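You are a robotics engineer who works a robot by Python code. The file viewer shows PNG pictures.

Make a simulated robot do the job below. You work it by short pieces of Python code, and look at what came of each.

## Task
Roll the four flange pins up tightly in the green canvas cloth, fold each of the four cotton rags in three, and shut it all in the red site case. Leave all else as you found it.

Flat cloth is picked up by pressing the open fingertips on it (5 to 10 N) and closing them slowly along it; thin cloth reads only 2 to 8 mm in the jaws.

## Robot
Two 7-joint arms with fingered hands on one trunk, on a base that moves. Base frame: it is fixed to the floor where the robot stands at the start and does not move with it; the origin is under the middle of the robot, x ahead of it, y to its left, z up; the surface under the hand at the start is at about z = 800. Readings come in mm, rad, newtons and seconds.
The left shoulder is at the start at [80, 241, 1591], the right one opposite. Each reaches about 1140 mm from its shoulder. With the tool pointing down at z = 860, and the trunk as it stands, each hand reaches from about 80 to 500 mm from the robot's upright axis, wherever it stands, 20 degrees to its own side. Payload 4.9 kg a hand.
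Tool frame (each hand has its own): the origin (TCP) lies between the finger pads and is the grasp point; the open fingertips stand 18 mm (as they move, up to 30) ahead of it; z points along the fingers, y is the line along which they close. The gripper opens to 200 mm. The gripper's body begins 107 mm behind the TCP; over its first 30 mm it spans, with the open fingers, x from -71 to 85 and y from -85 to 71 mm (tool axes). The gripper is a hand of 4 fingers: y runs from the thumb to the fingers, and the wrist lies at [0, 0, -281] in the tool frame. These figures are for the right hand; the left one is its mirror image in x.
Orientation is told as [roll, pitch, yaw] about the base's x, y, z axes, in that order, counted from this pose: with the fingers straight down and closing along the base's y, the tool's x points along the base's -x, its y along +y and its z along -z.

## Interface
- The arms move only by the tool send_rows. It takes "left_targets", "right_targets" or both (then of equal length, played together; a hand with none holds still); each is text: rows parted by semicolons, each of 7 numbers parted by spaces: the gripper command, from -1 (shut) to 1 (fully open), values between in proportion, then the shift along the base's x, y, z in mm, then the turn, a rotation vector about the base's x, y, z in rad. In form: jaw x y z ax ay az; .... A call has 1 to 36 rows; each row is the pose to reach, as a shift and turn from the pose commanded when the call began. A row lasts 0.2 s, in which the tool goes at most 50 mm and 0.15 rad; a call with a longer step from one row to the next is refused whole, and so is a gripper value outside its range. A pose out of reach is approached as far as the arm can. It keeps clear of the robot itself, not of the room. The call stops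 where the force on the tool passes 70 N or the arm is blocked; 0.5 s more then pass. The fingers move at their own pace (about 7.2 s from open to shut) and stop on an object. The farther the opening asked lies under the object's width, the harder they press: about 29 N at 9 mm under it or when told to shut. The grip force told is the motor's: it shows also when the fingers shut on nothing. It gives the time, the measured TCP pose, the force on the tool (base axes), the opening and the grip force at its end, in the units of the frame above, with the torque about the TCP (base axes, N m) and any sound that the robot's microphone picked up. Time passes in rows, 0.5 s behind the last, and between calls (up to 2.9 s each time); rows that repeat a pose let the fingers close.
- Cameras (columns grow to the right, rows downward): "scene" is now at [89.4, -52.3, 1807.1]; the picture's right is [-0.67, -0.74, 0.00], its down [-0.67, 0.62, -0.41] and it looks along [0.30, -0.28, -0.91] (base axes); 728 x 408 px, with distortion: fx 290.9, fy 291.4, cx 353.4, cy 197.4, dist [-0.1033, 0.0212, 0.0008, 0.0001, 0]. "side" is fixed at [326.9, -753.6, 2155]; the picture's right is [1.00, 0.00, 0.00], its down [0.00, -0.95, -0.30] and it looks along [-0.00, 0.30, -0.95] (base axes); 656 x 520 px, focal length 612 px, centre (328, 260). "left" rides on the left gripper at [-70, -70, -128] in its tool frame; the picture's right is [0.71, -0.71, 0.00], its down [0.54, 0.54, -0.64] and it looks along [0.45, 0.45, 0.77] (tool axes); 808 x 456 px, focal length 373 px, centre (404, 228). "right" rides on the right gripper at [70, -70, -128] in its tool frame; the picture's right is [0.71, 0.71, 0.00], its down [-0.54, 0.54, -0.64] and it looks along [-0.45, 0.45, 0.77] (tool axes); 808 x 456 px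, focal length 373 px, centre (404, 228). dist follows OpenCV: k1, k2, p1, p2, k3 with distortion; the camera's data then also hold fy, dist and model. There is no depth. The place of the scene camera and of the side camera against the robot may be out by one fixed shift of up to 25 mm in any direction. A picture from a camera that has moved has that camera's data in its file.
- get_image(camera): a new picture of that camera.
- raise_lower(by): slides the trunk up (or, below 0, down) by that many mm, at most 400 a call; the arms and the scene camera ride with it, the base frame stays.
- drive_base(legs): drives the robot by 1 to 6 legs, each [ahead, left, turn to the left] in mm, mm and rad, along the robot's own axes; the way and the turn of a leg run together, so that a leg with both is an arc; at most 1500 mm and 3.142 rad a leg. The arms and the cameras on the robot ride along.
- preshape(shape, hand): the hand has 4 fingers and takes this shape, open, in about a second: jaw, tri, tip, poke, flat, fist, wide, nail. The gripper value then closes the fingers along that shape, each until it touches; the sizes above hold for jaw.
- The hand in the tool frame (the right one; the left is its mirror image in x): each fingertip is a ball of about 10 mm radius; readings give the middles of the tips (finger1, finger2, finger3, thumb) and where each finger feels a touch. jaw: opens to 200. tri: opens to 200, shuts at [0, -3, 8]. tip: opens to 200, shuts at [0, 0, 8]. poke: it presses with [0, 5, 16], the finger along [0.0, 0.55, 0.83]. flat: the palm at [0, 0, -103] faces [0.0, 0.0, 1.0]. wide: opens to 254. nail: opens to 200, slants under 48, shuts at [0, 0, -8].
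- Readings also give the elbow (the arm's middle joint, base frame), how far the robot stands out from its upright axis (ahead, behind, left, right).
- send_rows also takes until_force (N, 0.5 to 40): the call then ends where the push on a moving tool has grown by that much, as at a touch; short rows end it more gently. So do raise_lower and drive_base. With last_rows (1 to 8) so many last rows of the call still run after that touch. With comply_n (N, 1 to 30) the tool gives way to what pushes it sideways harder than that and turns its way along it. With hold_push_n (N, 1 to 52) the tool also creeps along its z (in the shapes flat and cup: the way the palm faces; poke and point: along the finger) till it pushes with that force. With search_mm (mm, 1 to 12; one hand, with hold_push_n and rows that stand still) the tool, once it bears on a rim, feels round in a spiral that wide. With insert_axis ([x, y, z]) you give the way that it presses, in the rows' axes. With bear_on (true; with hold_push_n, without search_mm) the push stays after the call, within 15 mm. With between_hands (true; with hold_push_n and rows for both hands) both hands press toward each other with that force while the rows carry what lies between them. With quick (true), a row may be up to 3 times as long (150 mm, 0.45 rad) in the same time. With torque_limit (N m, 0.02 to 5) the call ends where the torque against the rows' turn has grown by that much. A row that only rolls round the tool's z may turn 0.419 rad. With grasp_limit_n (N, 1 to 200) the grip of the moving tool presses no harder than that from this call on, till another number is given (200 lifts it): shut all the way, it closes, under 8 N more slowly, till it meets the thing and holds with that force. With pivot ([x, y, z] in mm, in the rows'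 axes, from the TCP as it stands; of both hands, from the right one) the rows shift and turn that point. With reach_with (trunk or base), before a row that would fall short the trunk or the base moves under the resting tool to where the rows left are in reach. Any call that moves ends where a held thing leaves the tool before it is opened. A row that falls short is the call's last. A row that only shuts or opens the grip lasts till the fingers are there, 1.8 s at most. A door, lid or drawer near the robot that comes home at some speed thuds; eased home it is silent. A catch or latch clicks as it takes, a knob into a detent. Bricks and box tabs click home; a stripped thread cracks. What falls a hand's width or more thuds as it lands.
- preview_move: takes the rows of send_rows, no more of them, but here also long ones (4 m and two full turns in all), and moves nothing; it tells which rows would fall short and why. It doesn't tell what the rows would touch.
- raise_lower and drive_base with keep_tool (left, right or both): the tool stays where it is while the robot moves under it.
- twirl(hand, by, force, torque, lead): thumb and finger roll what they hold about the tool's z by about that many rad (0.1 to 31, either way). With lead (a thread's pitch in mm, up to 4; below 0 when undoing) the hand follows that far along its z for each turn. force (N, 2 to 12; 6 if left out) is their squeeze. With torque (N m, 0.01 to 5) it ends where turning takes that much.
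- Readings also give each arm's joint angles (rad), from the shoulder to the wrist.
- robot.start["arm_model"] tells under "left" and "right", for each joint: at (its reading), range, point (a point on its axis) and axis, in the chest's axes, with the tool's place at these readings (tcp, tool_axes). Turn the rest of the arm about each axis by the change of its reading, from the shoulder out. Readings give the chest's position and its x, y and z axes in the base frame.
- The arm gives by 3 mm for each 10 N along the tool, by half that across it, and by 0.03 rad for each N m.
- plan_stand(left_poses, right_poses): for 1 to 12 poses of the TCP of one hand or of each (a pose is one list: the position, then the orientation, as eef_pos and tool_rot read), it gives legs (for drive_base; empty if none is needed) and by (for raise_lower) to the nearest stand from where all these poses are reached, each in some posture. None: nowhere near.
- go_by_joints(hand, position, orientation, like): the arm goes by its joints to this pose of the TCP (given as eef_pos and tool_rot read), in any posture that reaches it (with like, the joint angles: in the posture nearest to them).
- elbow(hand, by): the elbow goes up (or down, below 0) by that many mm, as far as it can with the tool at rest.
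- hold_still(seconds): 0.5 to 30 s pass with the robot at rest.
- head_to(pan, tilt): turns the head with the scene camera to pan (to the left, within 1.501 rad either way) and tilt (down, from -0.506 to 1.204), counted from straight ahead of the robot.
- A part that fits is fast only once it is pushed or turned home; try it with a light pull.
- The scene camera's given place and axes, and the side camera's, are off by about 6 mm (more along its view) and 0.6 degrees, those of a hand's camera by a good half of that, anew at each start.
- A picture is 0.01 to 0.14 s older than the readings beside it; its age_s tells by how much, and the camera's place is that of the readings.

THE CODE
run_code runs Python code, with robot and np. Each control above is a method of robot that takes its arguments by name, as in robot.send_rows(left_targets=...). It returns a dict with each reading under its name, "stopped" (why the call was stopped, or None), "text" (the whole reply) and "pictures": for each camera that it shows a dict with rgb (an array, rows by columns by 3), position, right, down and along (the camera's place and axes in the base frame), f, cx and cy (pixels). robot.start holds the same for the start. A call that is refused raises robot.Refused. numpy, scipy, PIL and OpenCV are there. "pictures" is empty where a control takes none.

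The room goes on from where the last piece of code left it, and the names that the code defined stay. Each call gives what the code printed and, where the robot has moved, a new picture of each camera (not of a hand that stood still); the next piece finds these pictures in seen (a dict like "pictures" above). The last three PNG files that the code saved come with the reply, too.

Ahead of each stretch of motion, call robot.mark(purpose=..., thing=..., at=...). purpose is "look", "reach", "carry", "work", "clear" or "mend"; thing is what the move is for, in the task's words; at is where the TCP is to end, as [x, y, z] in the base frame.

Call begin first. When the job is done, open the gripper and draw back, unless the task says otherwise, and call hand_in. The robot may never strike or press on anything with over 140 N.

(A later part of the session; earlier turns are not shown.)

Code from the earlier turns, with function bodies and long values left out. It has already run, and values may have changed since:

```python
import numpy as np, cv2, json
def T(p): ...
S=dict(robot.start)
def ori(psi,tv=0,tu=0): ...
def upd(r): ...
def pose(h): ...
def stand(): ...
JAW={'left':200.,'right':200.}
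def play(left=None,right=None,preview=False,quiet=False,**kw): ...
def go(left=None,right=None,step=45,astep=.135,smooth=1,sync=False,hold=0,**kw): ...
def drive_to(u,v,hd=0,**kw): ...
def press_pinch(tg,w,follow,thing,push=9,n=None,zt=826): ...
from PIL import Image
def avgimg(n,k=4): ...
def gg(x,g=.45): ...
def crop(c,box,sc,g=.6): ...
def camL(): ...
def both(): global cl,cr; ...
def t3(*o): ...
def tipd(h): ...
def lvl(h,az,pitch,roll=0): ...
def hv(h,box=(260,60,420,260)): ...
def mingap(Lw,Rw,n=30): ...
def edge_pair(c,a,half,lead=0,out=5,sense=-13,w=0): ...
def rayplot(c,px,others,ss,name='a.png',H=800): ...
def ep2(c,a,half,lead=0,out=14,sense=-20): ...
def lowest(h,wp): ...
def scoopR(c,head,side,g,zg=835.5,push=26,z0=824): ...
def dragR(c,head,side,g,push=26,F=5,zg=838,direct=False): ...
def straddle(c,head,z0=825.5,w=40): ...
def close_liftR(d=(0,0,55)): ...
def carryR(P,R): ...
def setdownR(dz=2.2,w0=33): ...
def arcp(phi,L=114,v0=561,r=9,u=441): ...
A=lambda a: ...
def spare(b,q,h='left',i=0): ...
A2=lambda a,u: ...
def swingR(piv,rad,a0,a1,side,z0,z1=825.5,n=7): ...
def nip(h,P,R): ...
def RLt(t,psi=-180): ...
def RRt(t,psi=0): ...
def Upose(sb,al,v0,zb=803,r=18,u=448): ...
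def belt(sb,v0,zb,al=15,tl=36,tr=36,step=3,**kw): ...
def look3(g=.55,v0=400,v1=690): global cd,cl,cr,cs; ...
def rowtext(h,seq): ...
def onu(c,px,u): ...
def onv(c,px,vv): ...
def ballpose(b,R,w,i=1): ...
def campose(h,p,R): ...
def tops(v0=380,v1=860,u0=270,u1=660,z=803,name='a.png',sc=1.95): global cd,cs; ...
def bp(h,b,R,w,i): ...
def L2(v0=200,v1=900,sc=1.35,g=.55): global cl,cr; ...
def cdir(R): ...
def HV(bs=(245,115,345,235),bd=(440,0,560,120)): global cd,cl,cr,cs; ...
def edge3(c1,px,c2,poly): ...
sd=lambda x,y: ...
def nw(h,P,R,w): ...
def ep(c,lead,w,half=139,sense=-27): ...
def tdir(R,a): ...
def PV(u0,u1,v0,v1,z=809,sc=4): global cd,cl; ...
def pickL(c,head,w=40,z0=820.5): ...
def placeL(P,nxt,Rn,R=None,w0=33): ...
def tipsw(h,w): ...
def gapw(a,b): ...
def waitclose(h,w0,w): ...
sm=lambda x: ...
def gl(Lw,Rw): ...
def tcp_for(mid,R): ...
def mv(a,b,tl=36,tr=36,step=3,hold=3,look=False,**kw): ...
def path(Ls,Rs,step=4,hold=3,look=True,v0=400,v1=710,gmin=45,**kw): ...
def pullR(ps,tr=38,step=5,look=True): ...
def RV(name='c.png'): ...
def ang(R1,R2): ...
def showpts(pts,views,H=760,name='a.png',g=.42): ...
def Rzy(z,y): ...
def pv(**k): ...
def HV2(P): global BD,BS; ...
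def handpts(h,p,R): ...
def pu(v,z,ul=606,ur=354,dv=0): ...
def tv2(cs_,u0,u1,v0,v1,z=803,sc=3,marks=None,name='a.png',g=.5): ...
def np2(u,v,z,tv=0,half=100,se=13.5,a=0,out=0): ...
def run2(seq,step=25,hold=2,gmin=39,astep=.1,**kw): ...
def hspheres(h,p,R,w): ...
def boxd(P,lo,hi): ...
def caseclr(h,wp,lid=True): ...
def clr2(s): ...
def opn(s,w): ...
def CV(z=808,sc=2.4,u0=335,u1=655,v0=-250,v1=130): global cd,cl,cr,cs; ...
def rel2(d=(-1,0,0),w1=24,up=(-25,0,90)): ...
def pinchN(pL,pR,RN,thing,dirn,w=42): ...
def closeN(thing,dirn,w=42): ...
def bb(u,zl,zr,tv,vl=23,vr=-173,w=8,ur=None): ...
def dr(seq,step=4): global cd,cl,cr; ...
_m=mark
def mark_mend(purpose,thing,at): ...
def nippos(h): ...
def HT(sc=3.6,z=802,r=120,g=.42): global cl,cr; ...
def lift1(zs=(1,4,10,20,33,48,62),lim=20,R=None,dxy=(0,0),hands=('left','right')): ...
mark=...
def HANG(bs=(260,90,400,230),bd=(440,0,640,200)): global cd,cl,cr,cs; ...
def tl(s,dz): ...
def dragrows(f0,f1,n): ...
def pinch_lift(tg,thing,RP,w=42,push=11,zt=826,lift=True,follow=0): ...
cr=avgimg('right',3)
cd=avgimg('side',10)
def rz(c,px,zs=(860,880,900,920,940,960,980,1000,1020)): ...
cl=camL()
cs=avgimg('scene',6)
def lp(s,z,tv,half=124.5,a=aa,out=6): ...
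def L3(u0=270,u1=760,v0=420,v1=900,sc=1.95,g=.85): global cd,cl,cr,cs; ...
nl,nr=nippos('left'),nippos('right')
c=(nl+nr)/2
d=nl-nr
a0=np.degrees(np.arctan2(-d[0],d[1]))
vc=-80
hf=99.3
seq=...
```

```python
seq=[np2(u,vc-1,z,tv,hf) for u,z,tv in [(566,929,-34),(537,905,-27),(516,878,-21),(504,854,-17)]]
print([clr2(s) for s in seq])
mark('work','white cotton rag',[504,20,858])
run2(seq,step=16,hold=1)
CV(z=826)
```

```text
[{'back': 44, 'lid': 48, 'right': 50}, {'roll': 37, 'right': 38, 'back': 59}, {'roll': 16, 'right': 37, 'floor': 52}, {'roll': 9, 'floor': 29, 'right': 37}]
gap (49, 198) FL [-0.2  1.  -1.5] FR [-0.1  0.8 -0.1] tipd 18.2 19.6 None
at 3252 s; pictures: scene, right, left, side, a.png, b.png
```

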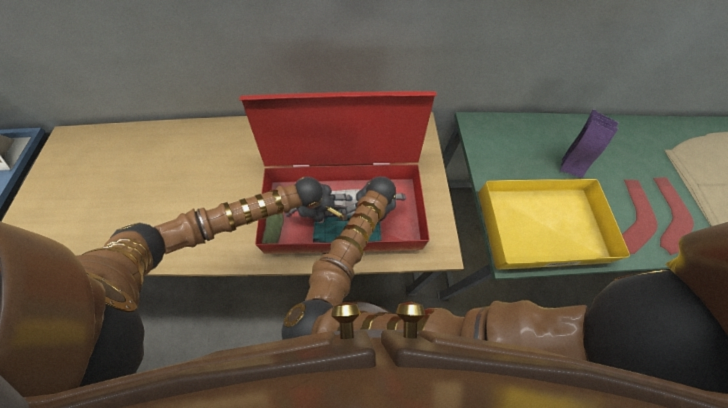

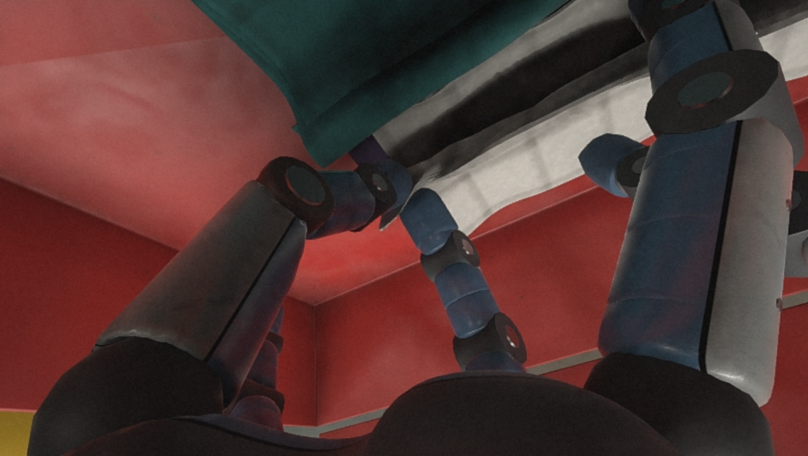

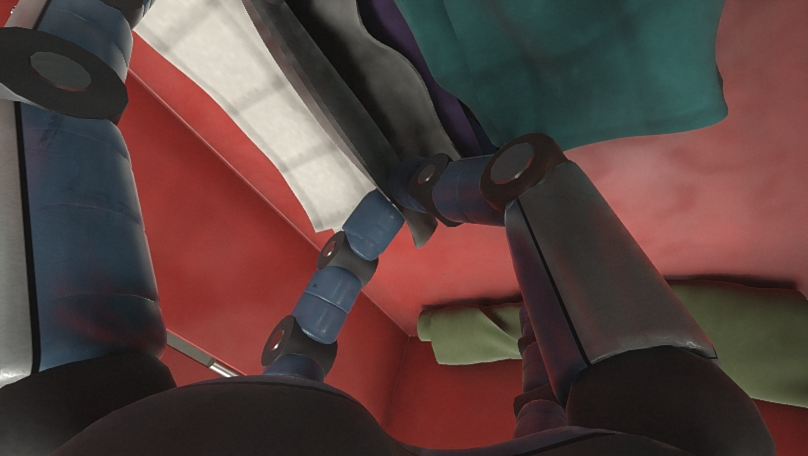

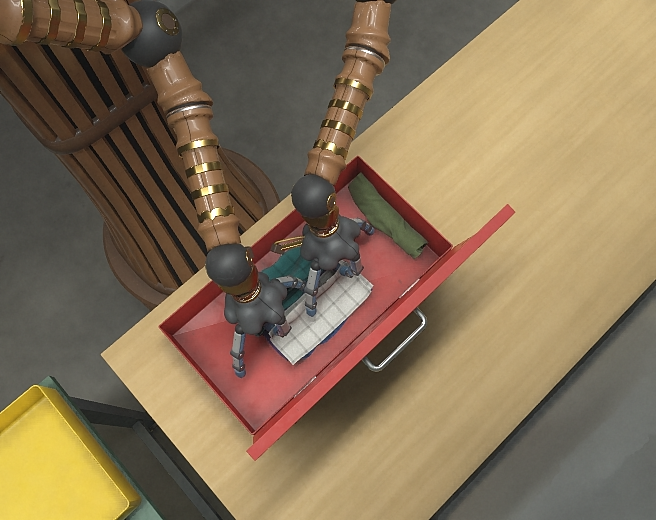

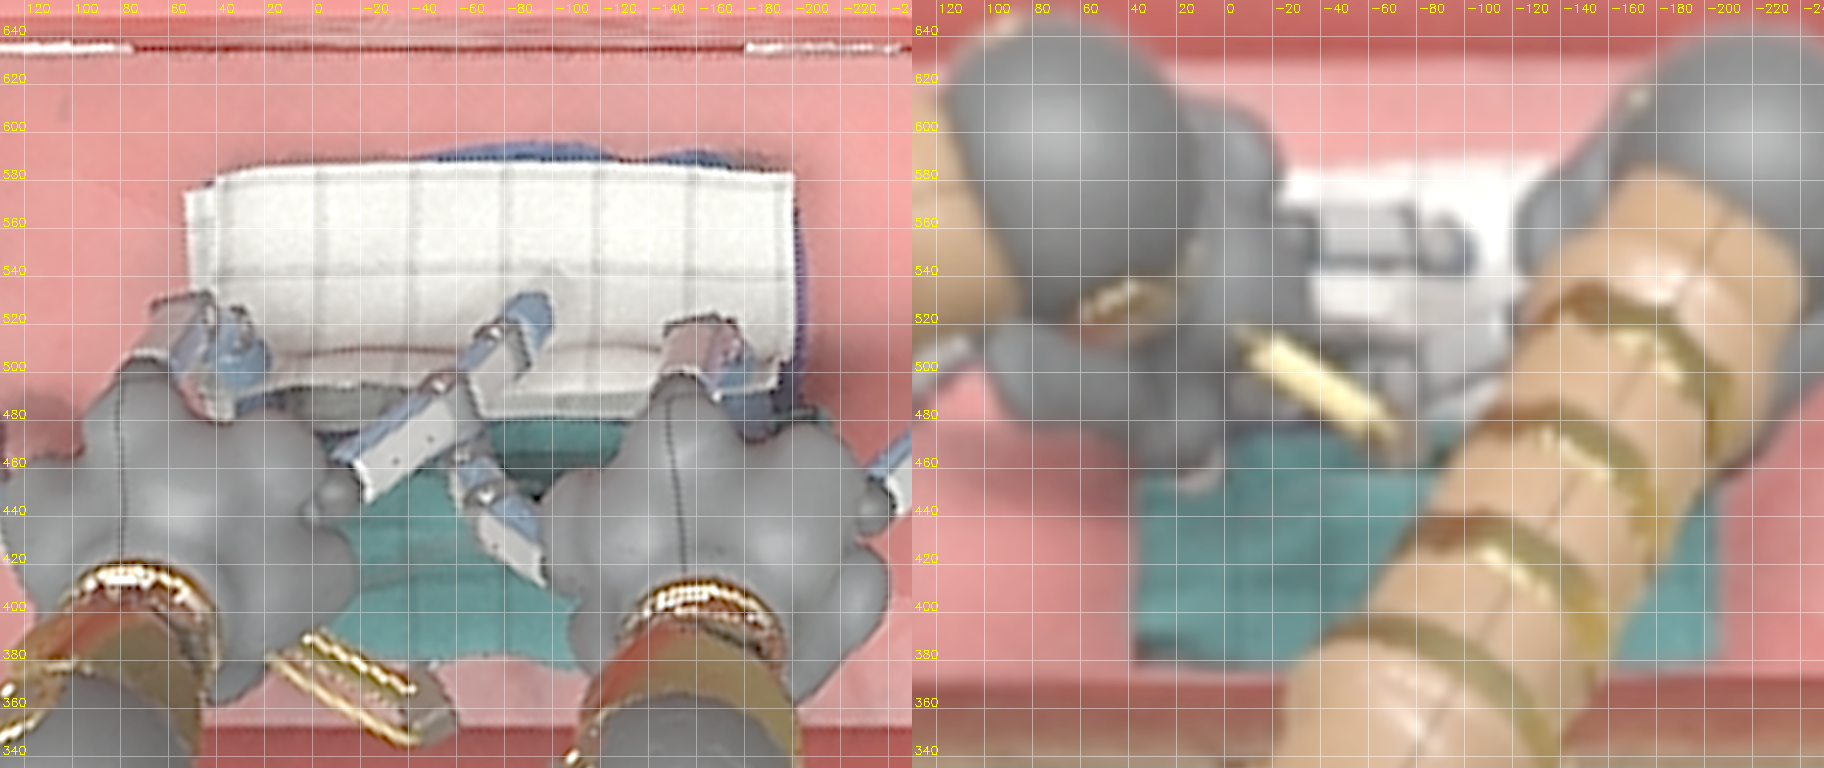

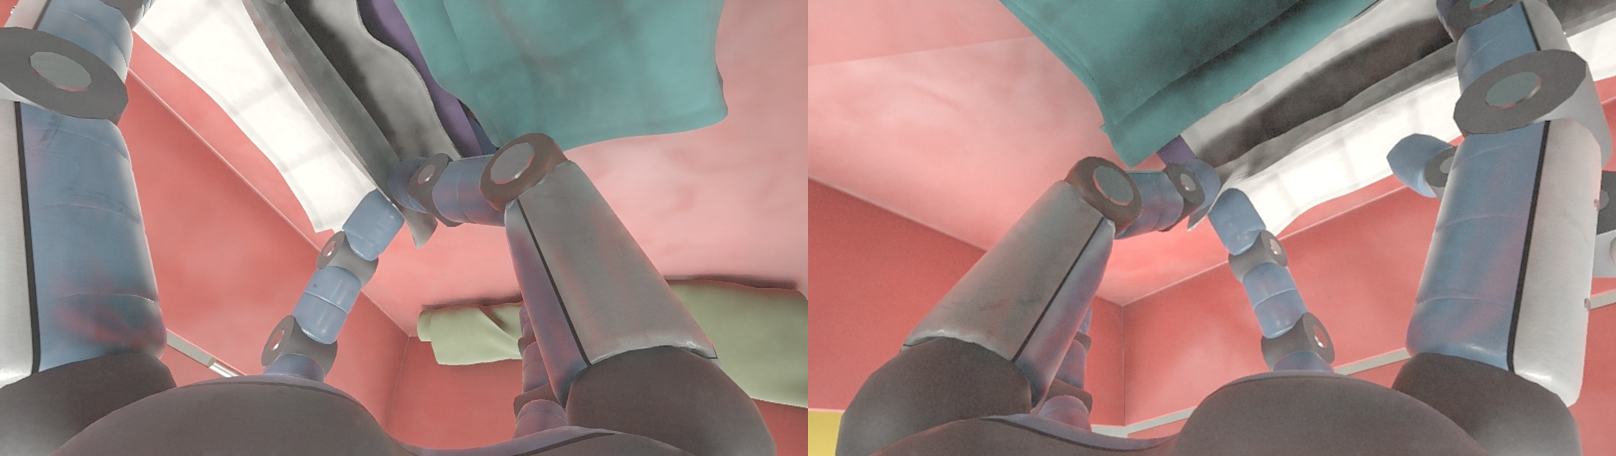

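```python
mark('clear','white cotton rag',[465,18,975])
rel2(d=(-1,-.25,0),up=(-25,0,90))
CV(z=822)
```

```text
[{'roll': 2, 'right': 9, 'floor': 31}, {'roll': 7, 'right': 8, 'floor': 35}, {'right': 7, 'roll': 25, 'front': 40}, {'right': 40, 'front': 48, 'left': 50}]
at 3255 s; pictures: scene, right, left, side, a.png, b.png
```

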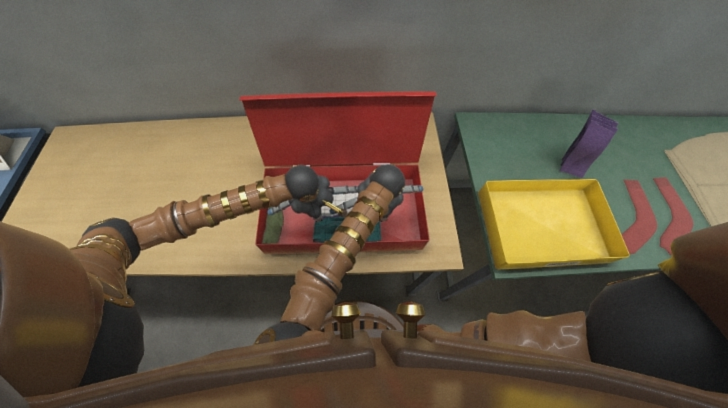

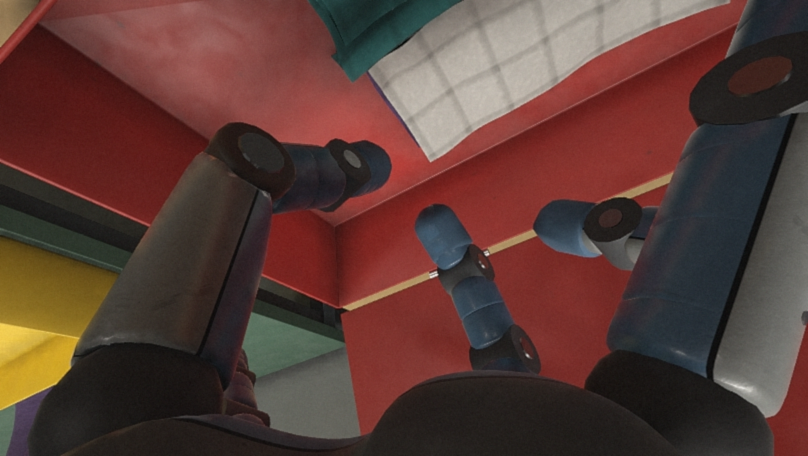

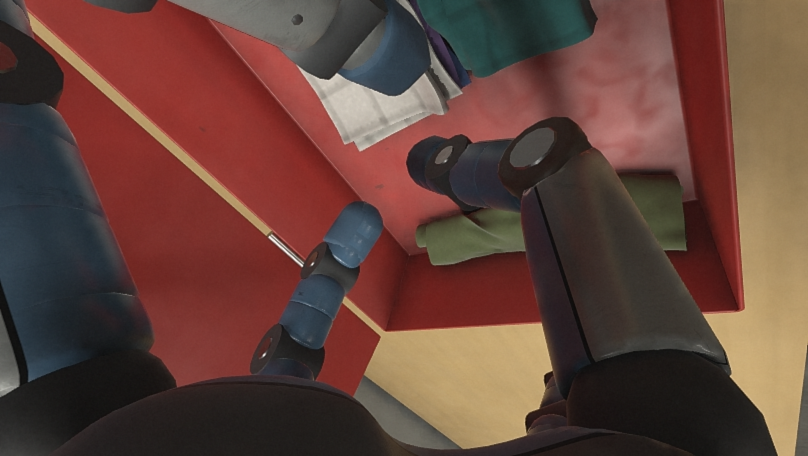

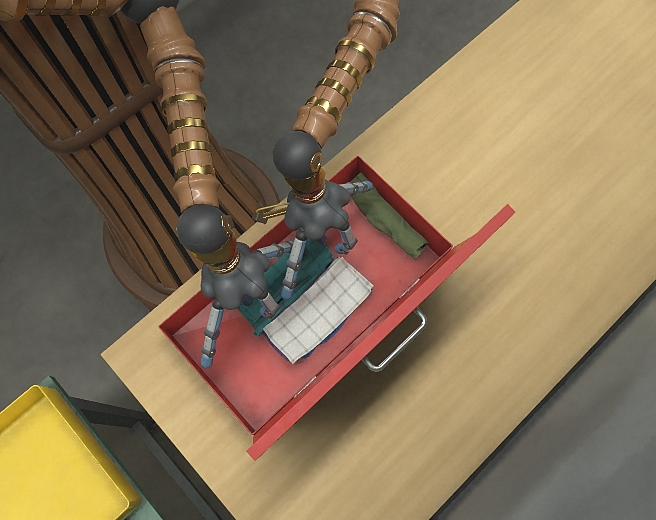

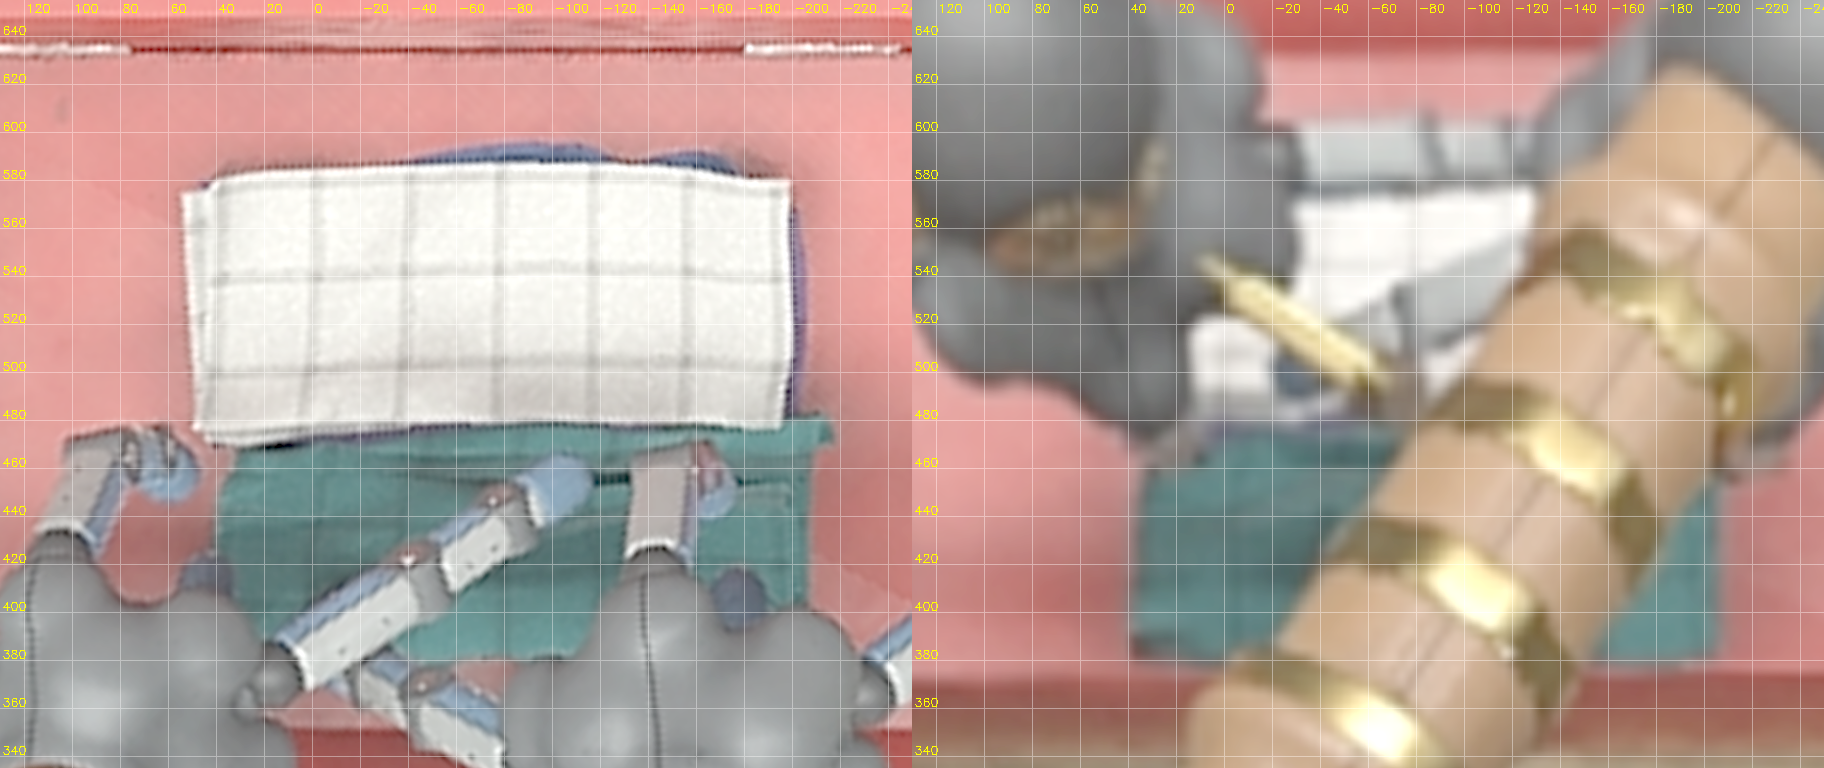

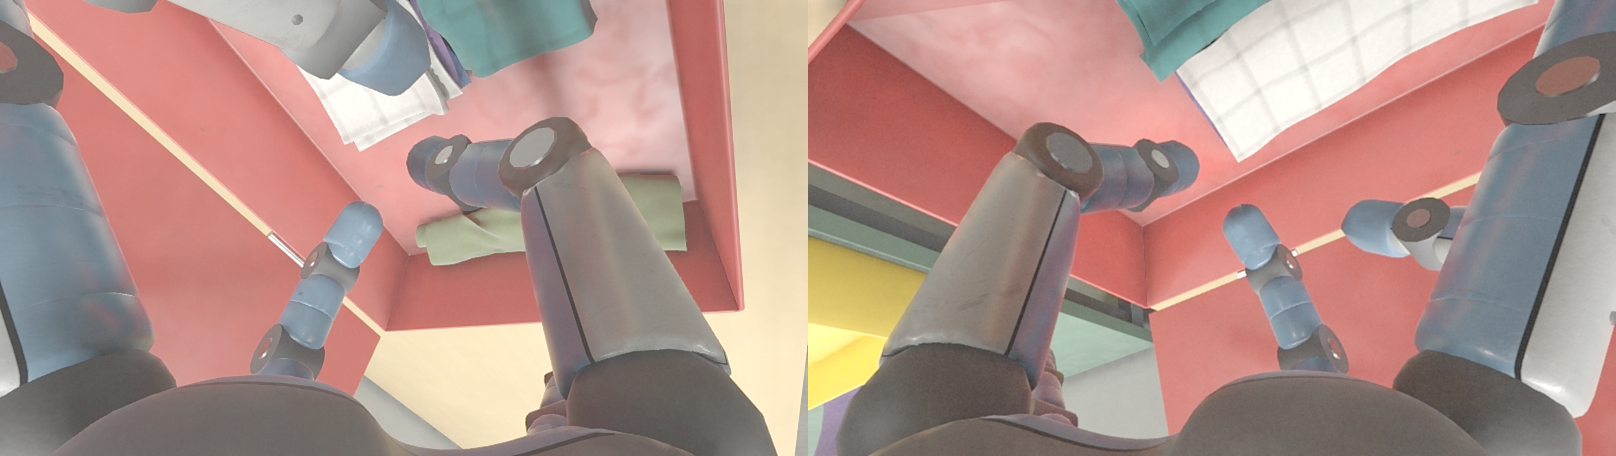

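```python
RLj=ori(-135,0,0);RRj=ori(-45,0,0)
pl,Rl=pose('left');pr_,Rr=pose('right');pl=T(pl);pr_=T(pr_)
seq=[((pl+[-5,75,15],Rl,28),(pr_+[-5,-70,15],Rr,28)),((np.array([440.,125,1000]),RLj,40),(np.array([440.,-262,1000]),RRj,40))]
Lw=[s[0] for s in seq];Rw=[s[1] for s in seq];print(min(mingap(Lw,Rw)),pv(left=Lw,right=Rw,sync=True),[clr2(s) for s in seq])
tv2((avgimg('side',6),),350,500,-230,70,z=815,sc=5,g=.5)
```

```text
(50, 205) OK [{'left': 69, 'front': 86, 'right': 102}, {'skirt': 85, 'front': 92, 'left': 92}]
at 3255 s; pictures: scene, side, a.png
```

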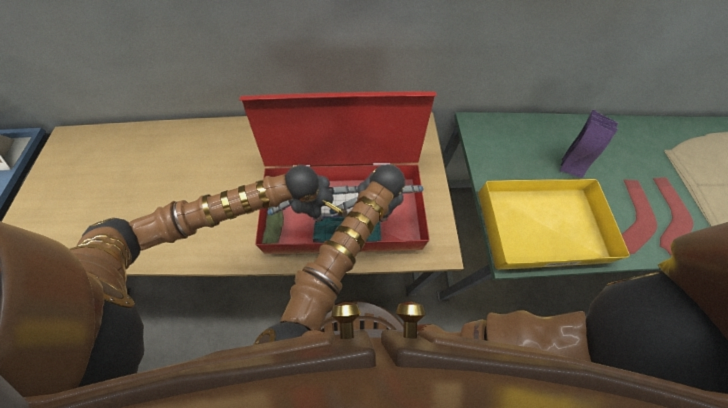

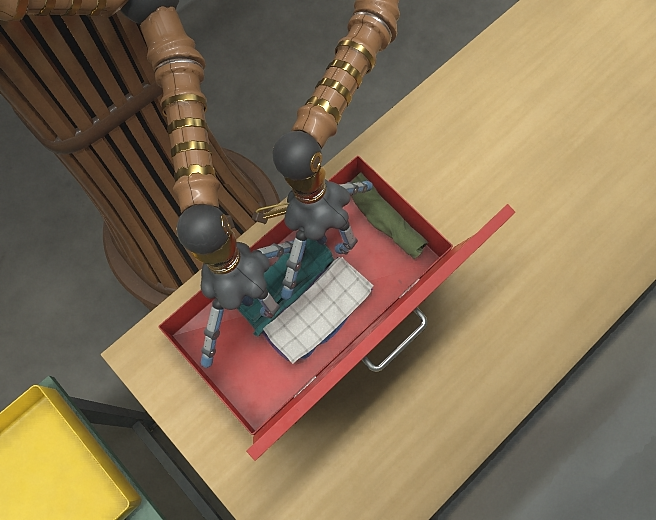

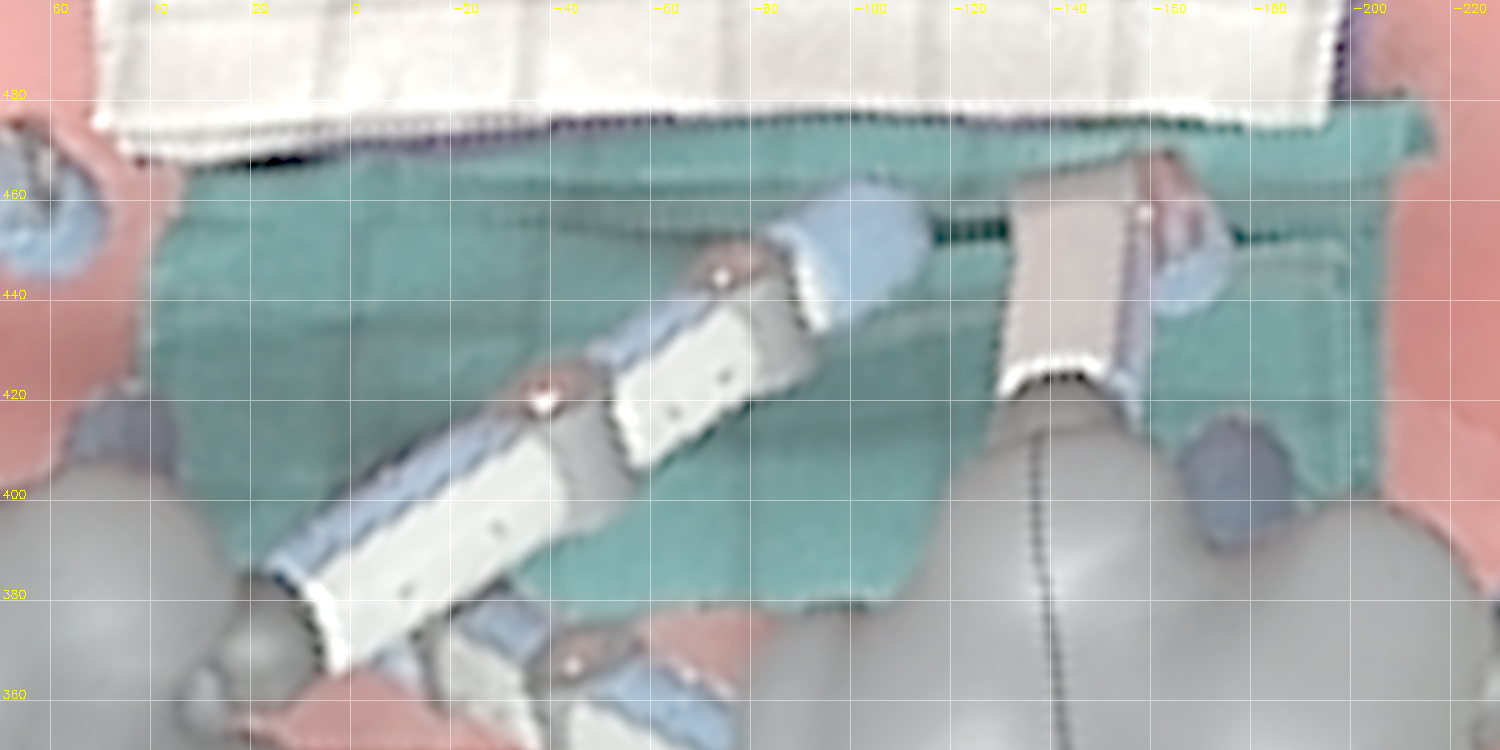

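```python
mark('mend','teal cotton rag',[425,14,865])
run2(seq,step=40,hold=0,astep=.135)
for h in ('left','right'):
    upd(robot.preshape(shape='jaw',hand=h));JAW[h]=200
PLj=np.array([425.,14]);PRj=np.array([425.,-176])
# close while drifting to the places, still above the walls
n=26;Lr=[];Rr_=[]
for i in range(n):
    f=(i+1)/n;w=200+(28-200)*f
    Lr.append((np.array([440,125,1000])+(np.r_[PLj,950]-[440,125,1000])*f**1.6,RLj,w));Rr_.append((np.array([440,-262,1000])+(np.r_[PRj,950]-[440,-262,1000])*f**1.6,RRj,w))
print(pv(left=[Lr[-1],(np.r_[PLj,822],RLj,28)],right=[Rr_[-1],(np.r_[PRj,822],RRj,28)],sync=True))
play(left=Lr,right=Rr_,quiet=True,grasp_limit_n=20)
print(S['left_fingertips'],S['right_fingertips'],T(S['left_force']),T(S['right_force']))
CV(z=812)
```

```text
gap (50, 205) FL [ 0.2 -0.1 -1.4] FR [-0.3  0.3 -1. ] tipd 58.0 58.6 None
OK
[[-22.6, -0.1, 6.9], [0.7, 22.3, 6.2], [22.3, -0.2, 6.1], [0.0, -22.8, 7.0]] [[21.9, -0.3, 7.3], [-0.1, 23.0, 7.7], [-22.0, 0.2, 7.8], [0.4, -22.5, 6.9]] [-0.8  1.2 -2. ] [-0.3  0.6 -0.2]
at 3265 s; pictures: scene, right, left, side, a.png, b.png
```

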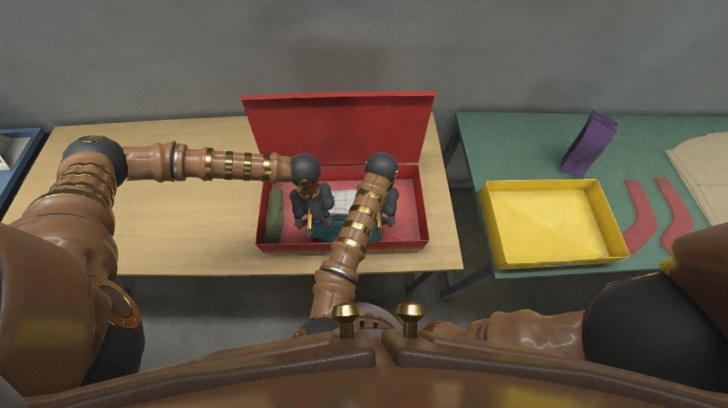

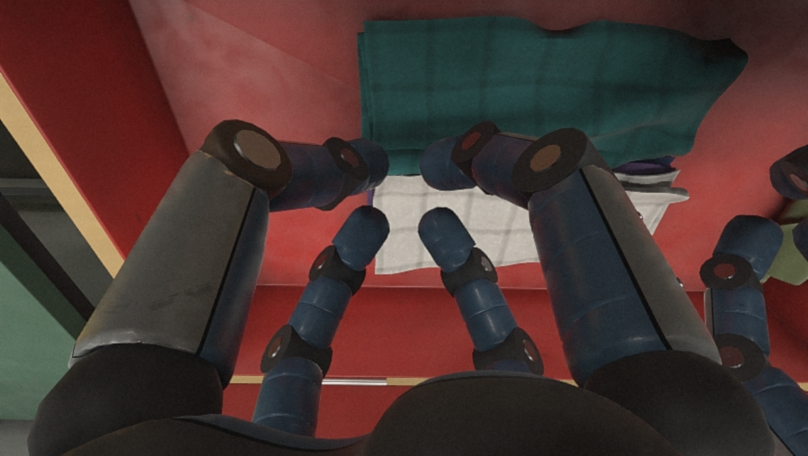

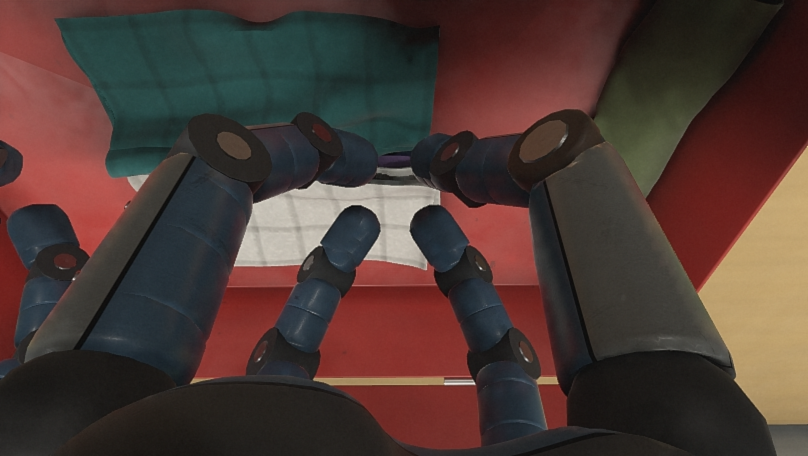

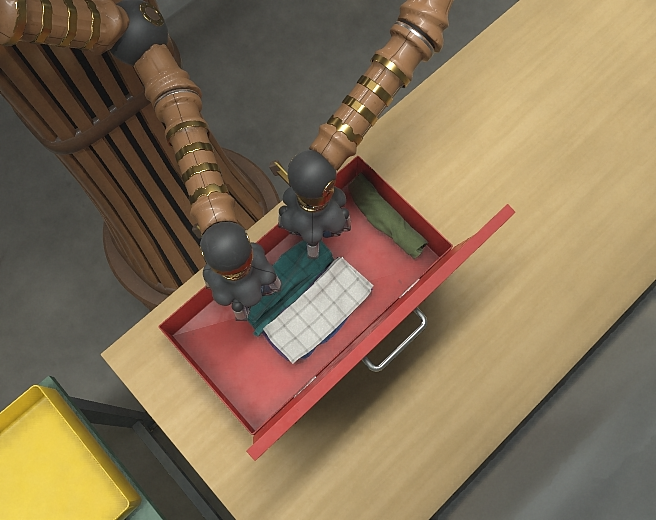

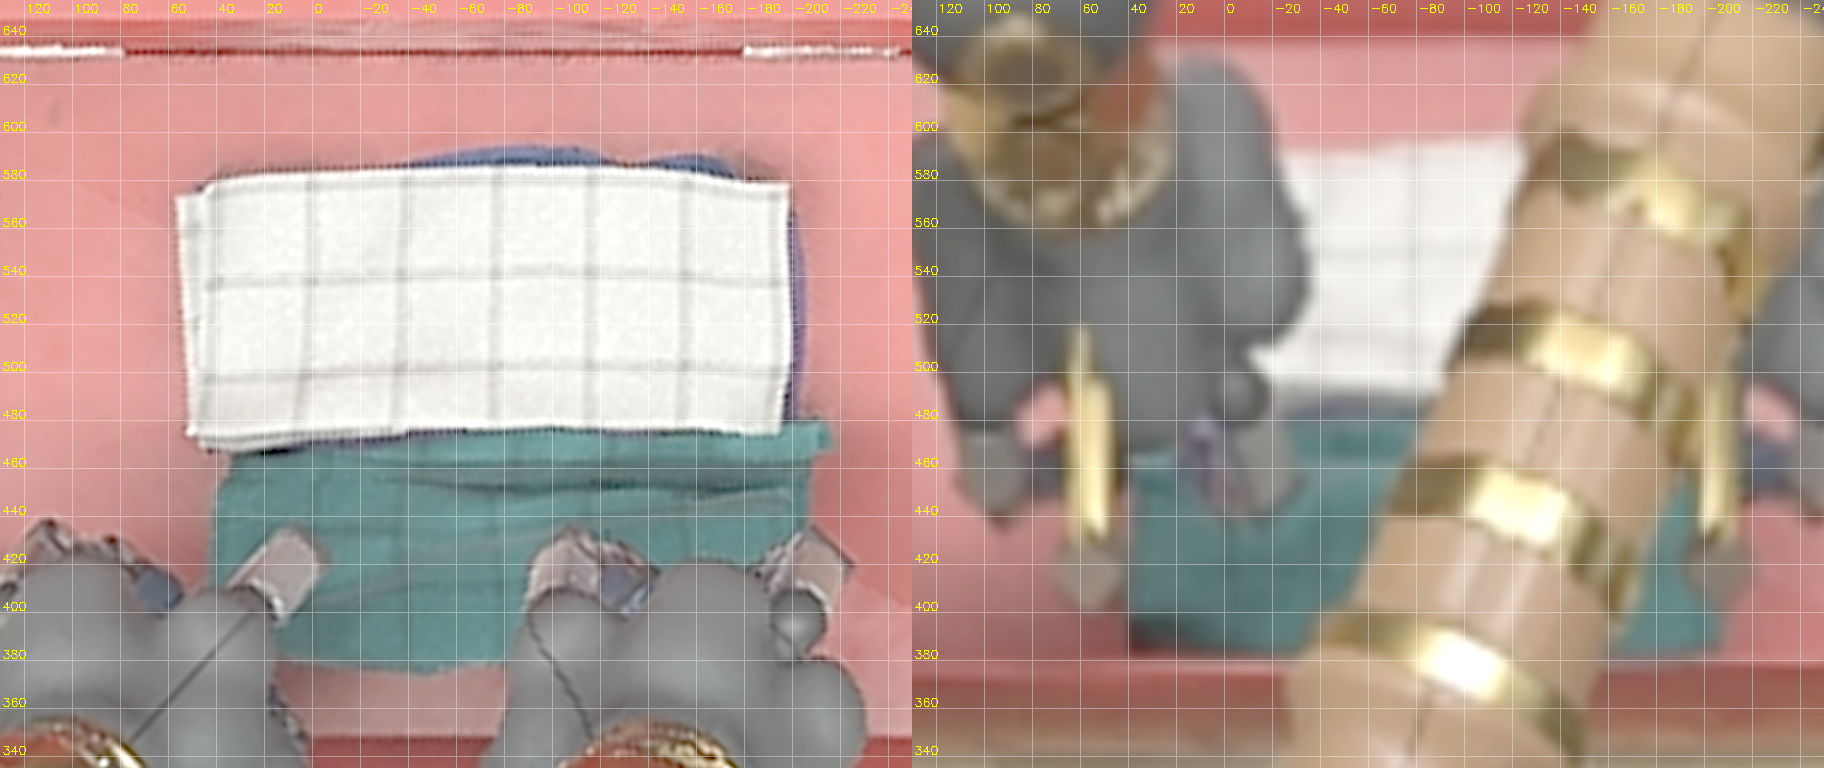

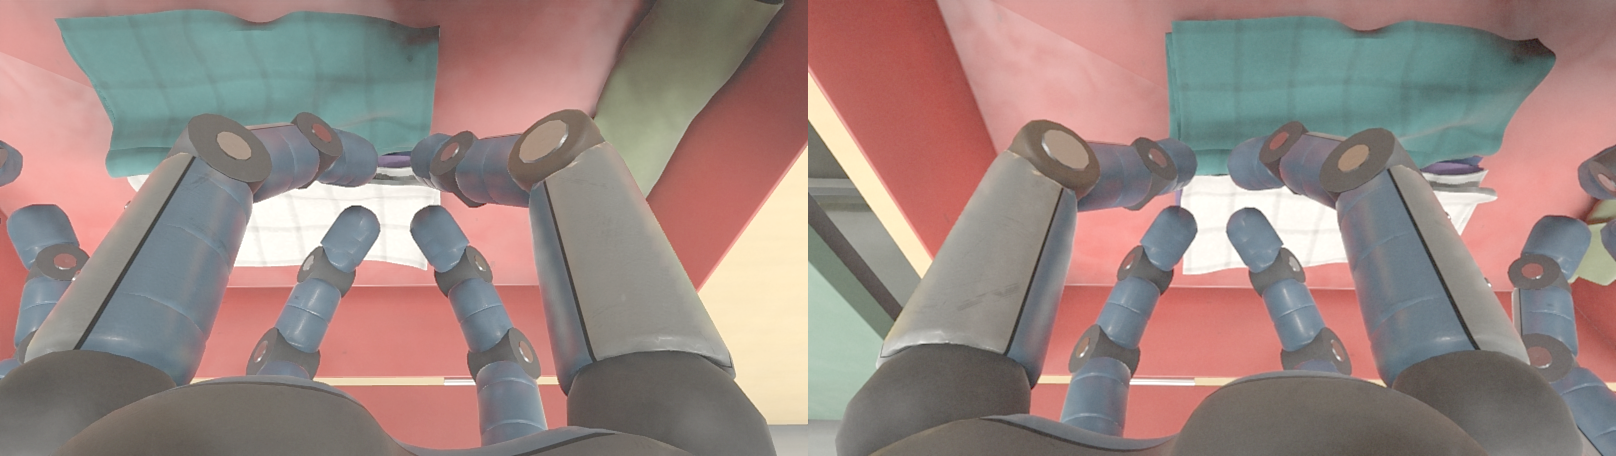

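```python
PLj=np.array([424.,12]);PRj=np.array([424.,-175])
mark('mend','teal cotton rag',[*PLj,826])
r=go(left=[(np.r_[PLj,880],RLj,34),(np.r_[PLj,846],RLj,36)],right=[(np.r_[PRj,880],RRj,34),(np.r_[PRj,846],RRj,36)],sync=True,step=20,quiet=True)
print(T(S['left_force']),T(S['right_force']))
assert max(np.abs(S['left_force']).max(),np.abs(S['right_force']).max())<6
mark=mark_mend
try:
    r=press_pinch({'left':(PLj,RLj,(1,0)),'right':(PRj,RRj,(1,0))},36,0,'teal cotton rag',push=10,zt=833)
finally:
    mark=_m
print(tipd('left'),tipd('right'))
cl=camL();cr=avgimg('right',3)
Image.fromarray(np.hstack([gg(cl['rgb'],.45),gg(cr['rgb'],.45)])).save('b.png')
```

```text
[-0.5  1.4 -1.9] [-0.6 -0.4 -0.1]
{'left': (np.float64(825.6), np.float64(11.1)), 'right': (np.float64(825.5), np.float64(8.3))}
  > left_mean force: [-1.55, -0.82, 8.99]
  > right_mean force: [4.56, 2.21, 7.79]
  > left joints allow a turn about the tool's z of: [3.84, -3.316]
  > right joints allow a turn about the tool's z of: [4.712, -2.094]
left T [423.7   9.6 824.1] psi,tv,tu [-134.9    0.1   -0.5] F [-0.1 -1.6 11.9] w 12.4 g 6.7 q [0.73, 1.0, -2.28, 1.66, 0.83, -1.04, 0.59]
right T [ 424.7 -172.3  822.3] psi,tv,tu [-44.7  -0.1   0.1] F [2.7 5.7 8.2] w 12.8 g 7.4 q [-1.65, 0.69, 2.02, 1.59, -0.63, -1.31, -1.1]
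t 3273.5 stand [ -51.3 -108.4   -1.1 1600.6]
left [[-10.5, -0.6, 6.4], [0.4, 16.8, 7.8], [16.0, 0.5, 3.6], [0.0, -9.6, 5.3]]
right [[12.1, -0.5, 5.4], [1.0, 8.6, 6.0], [-14.0, 0.4, 3.0], [-0.6, -7.8, 4.5]]
26.5 16.5
at 3274 s; pictures: scene, right, left, side, b.png
```

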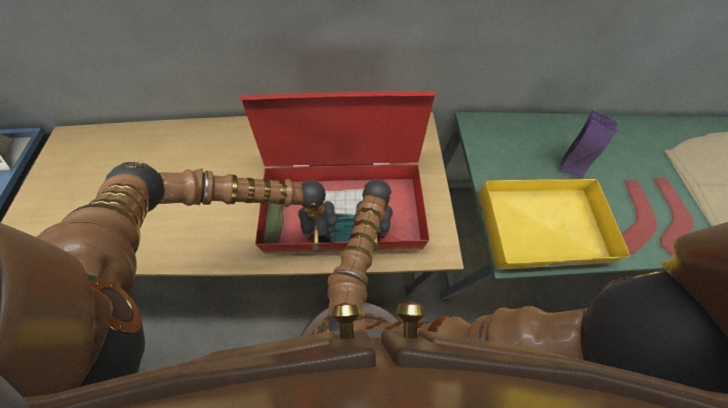

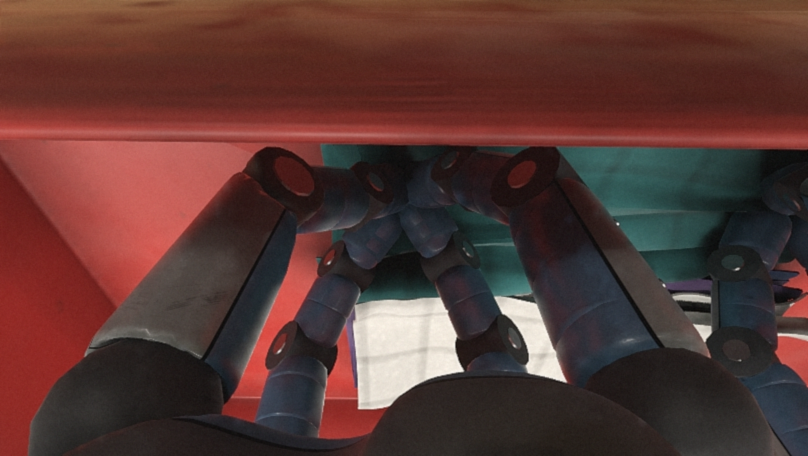

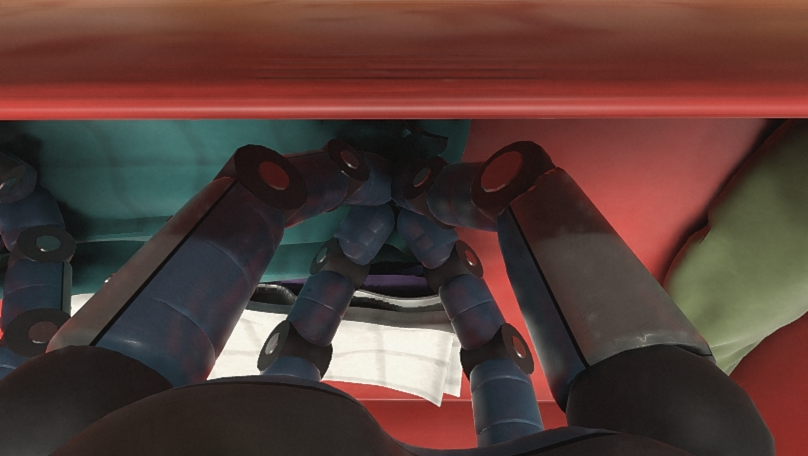

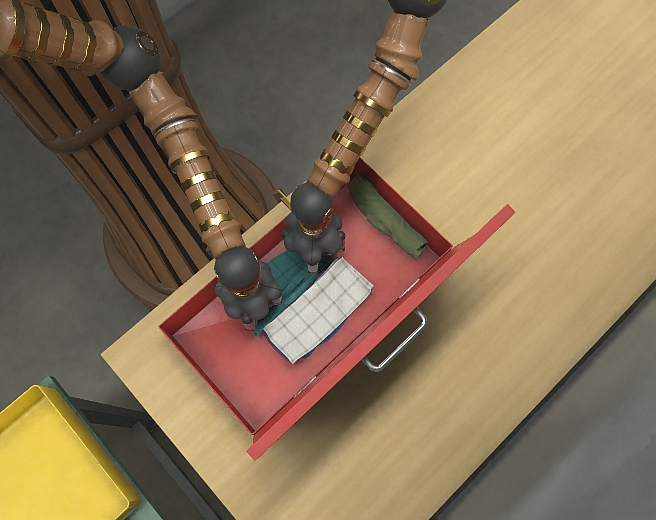

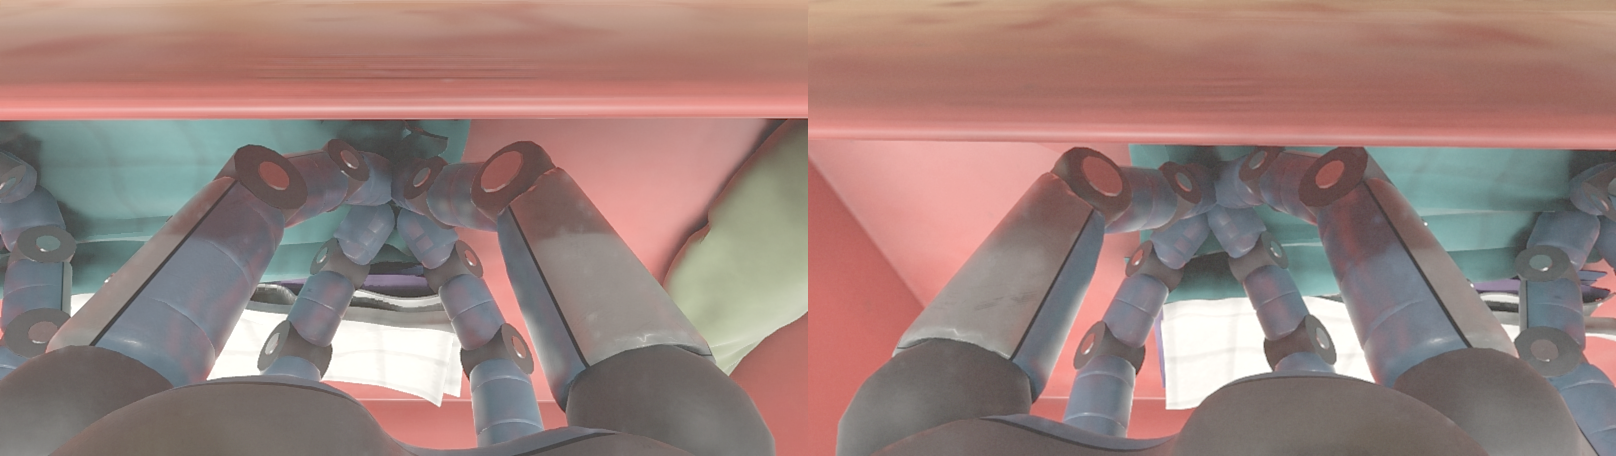

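```python
mark('mend','teal cotton rag',[424,10,890])
a={}
for h,R_,dv in (('left',RLj,-1),('right',RRj,1)):
    p=T(pose(h)[0]);a[h]=[(p+[0,dv*min(z,2),z],R_,0) for z in (0,1,4,10,20,33,48,66)]
play(**a,grasp_limit_n=20,quiet=True)
print(S['left_fingertips'],S['right_fingertips'],T(S['left_force']),T(S['right_force']))
CV(z=812)
```

```text
[[-10.3, 0.5, 7.1], [4.2, 11.5, 5.3], [10.7, -0.1, 3.3], [-0.1, -8.0, 6.5]] [[12.1, -0.5, 5.4], [-0.2, 7.7, 6.2], [-10.7, 0.0, 1.0], [-0.2, -7.0, 5.3]] [-0.1  2.  -2.7] [-1.   1.5 -0.3]
at 3276 s; pictures: scene, right, left, side, a.png, b.png
```

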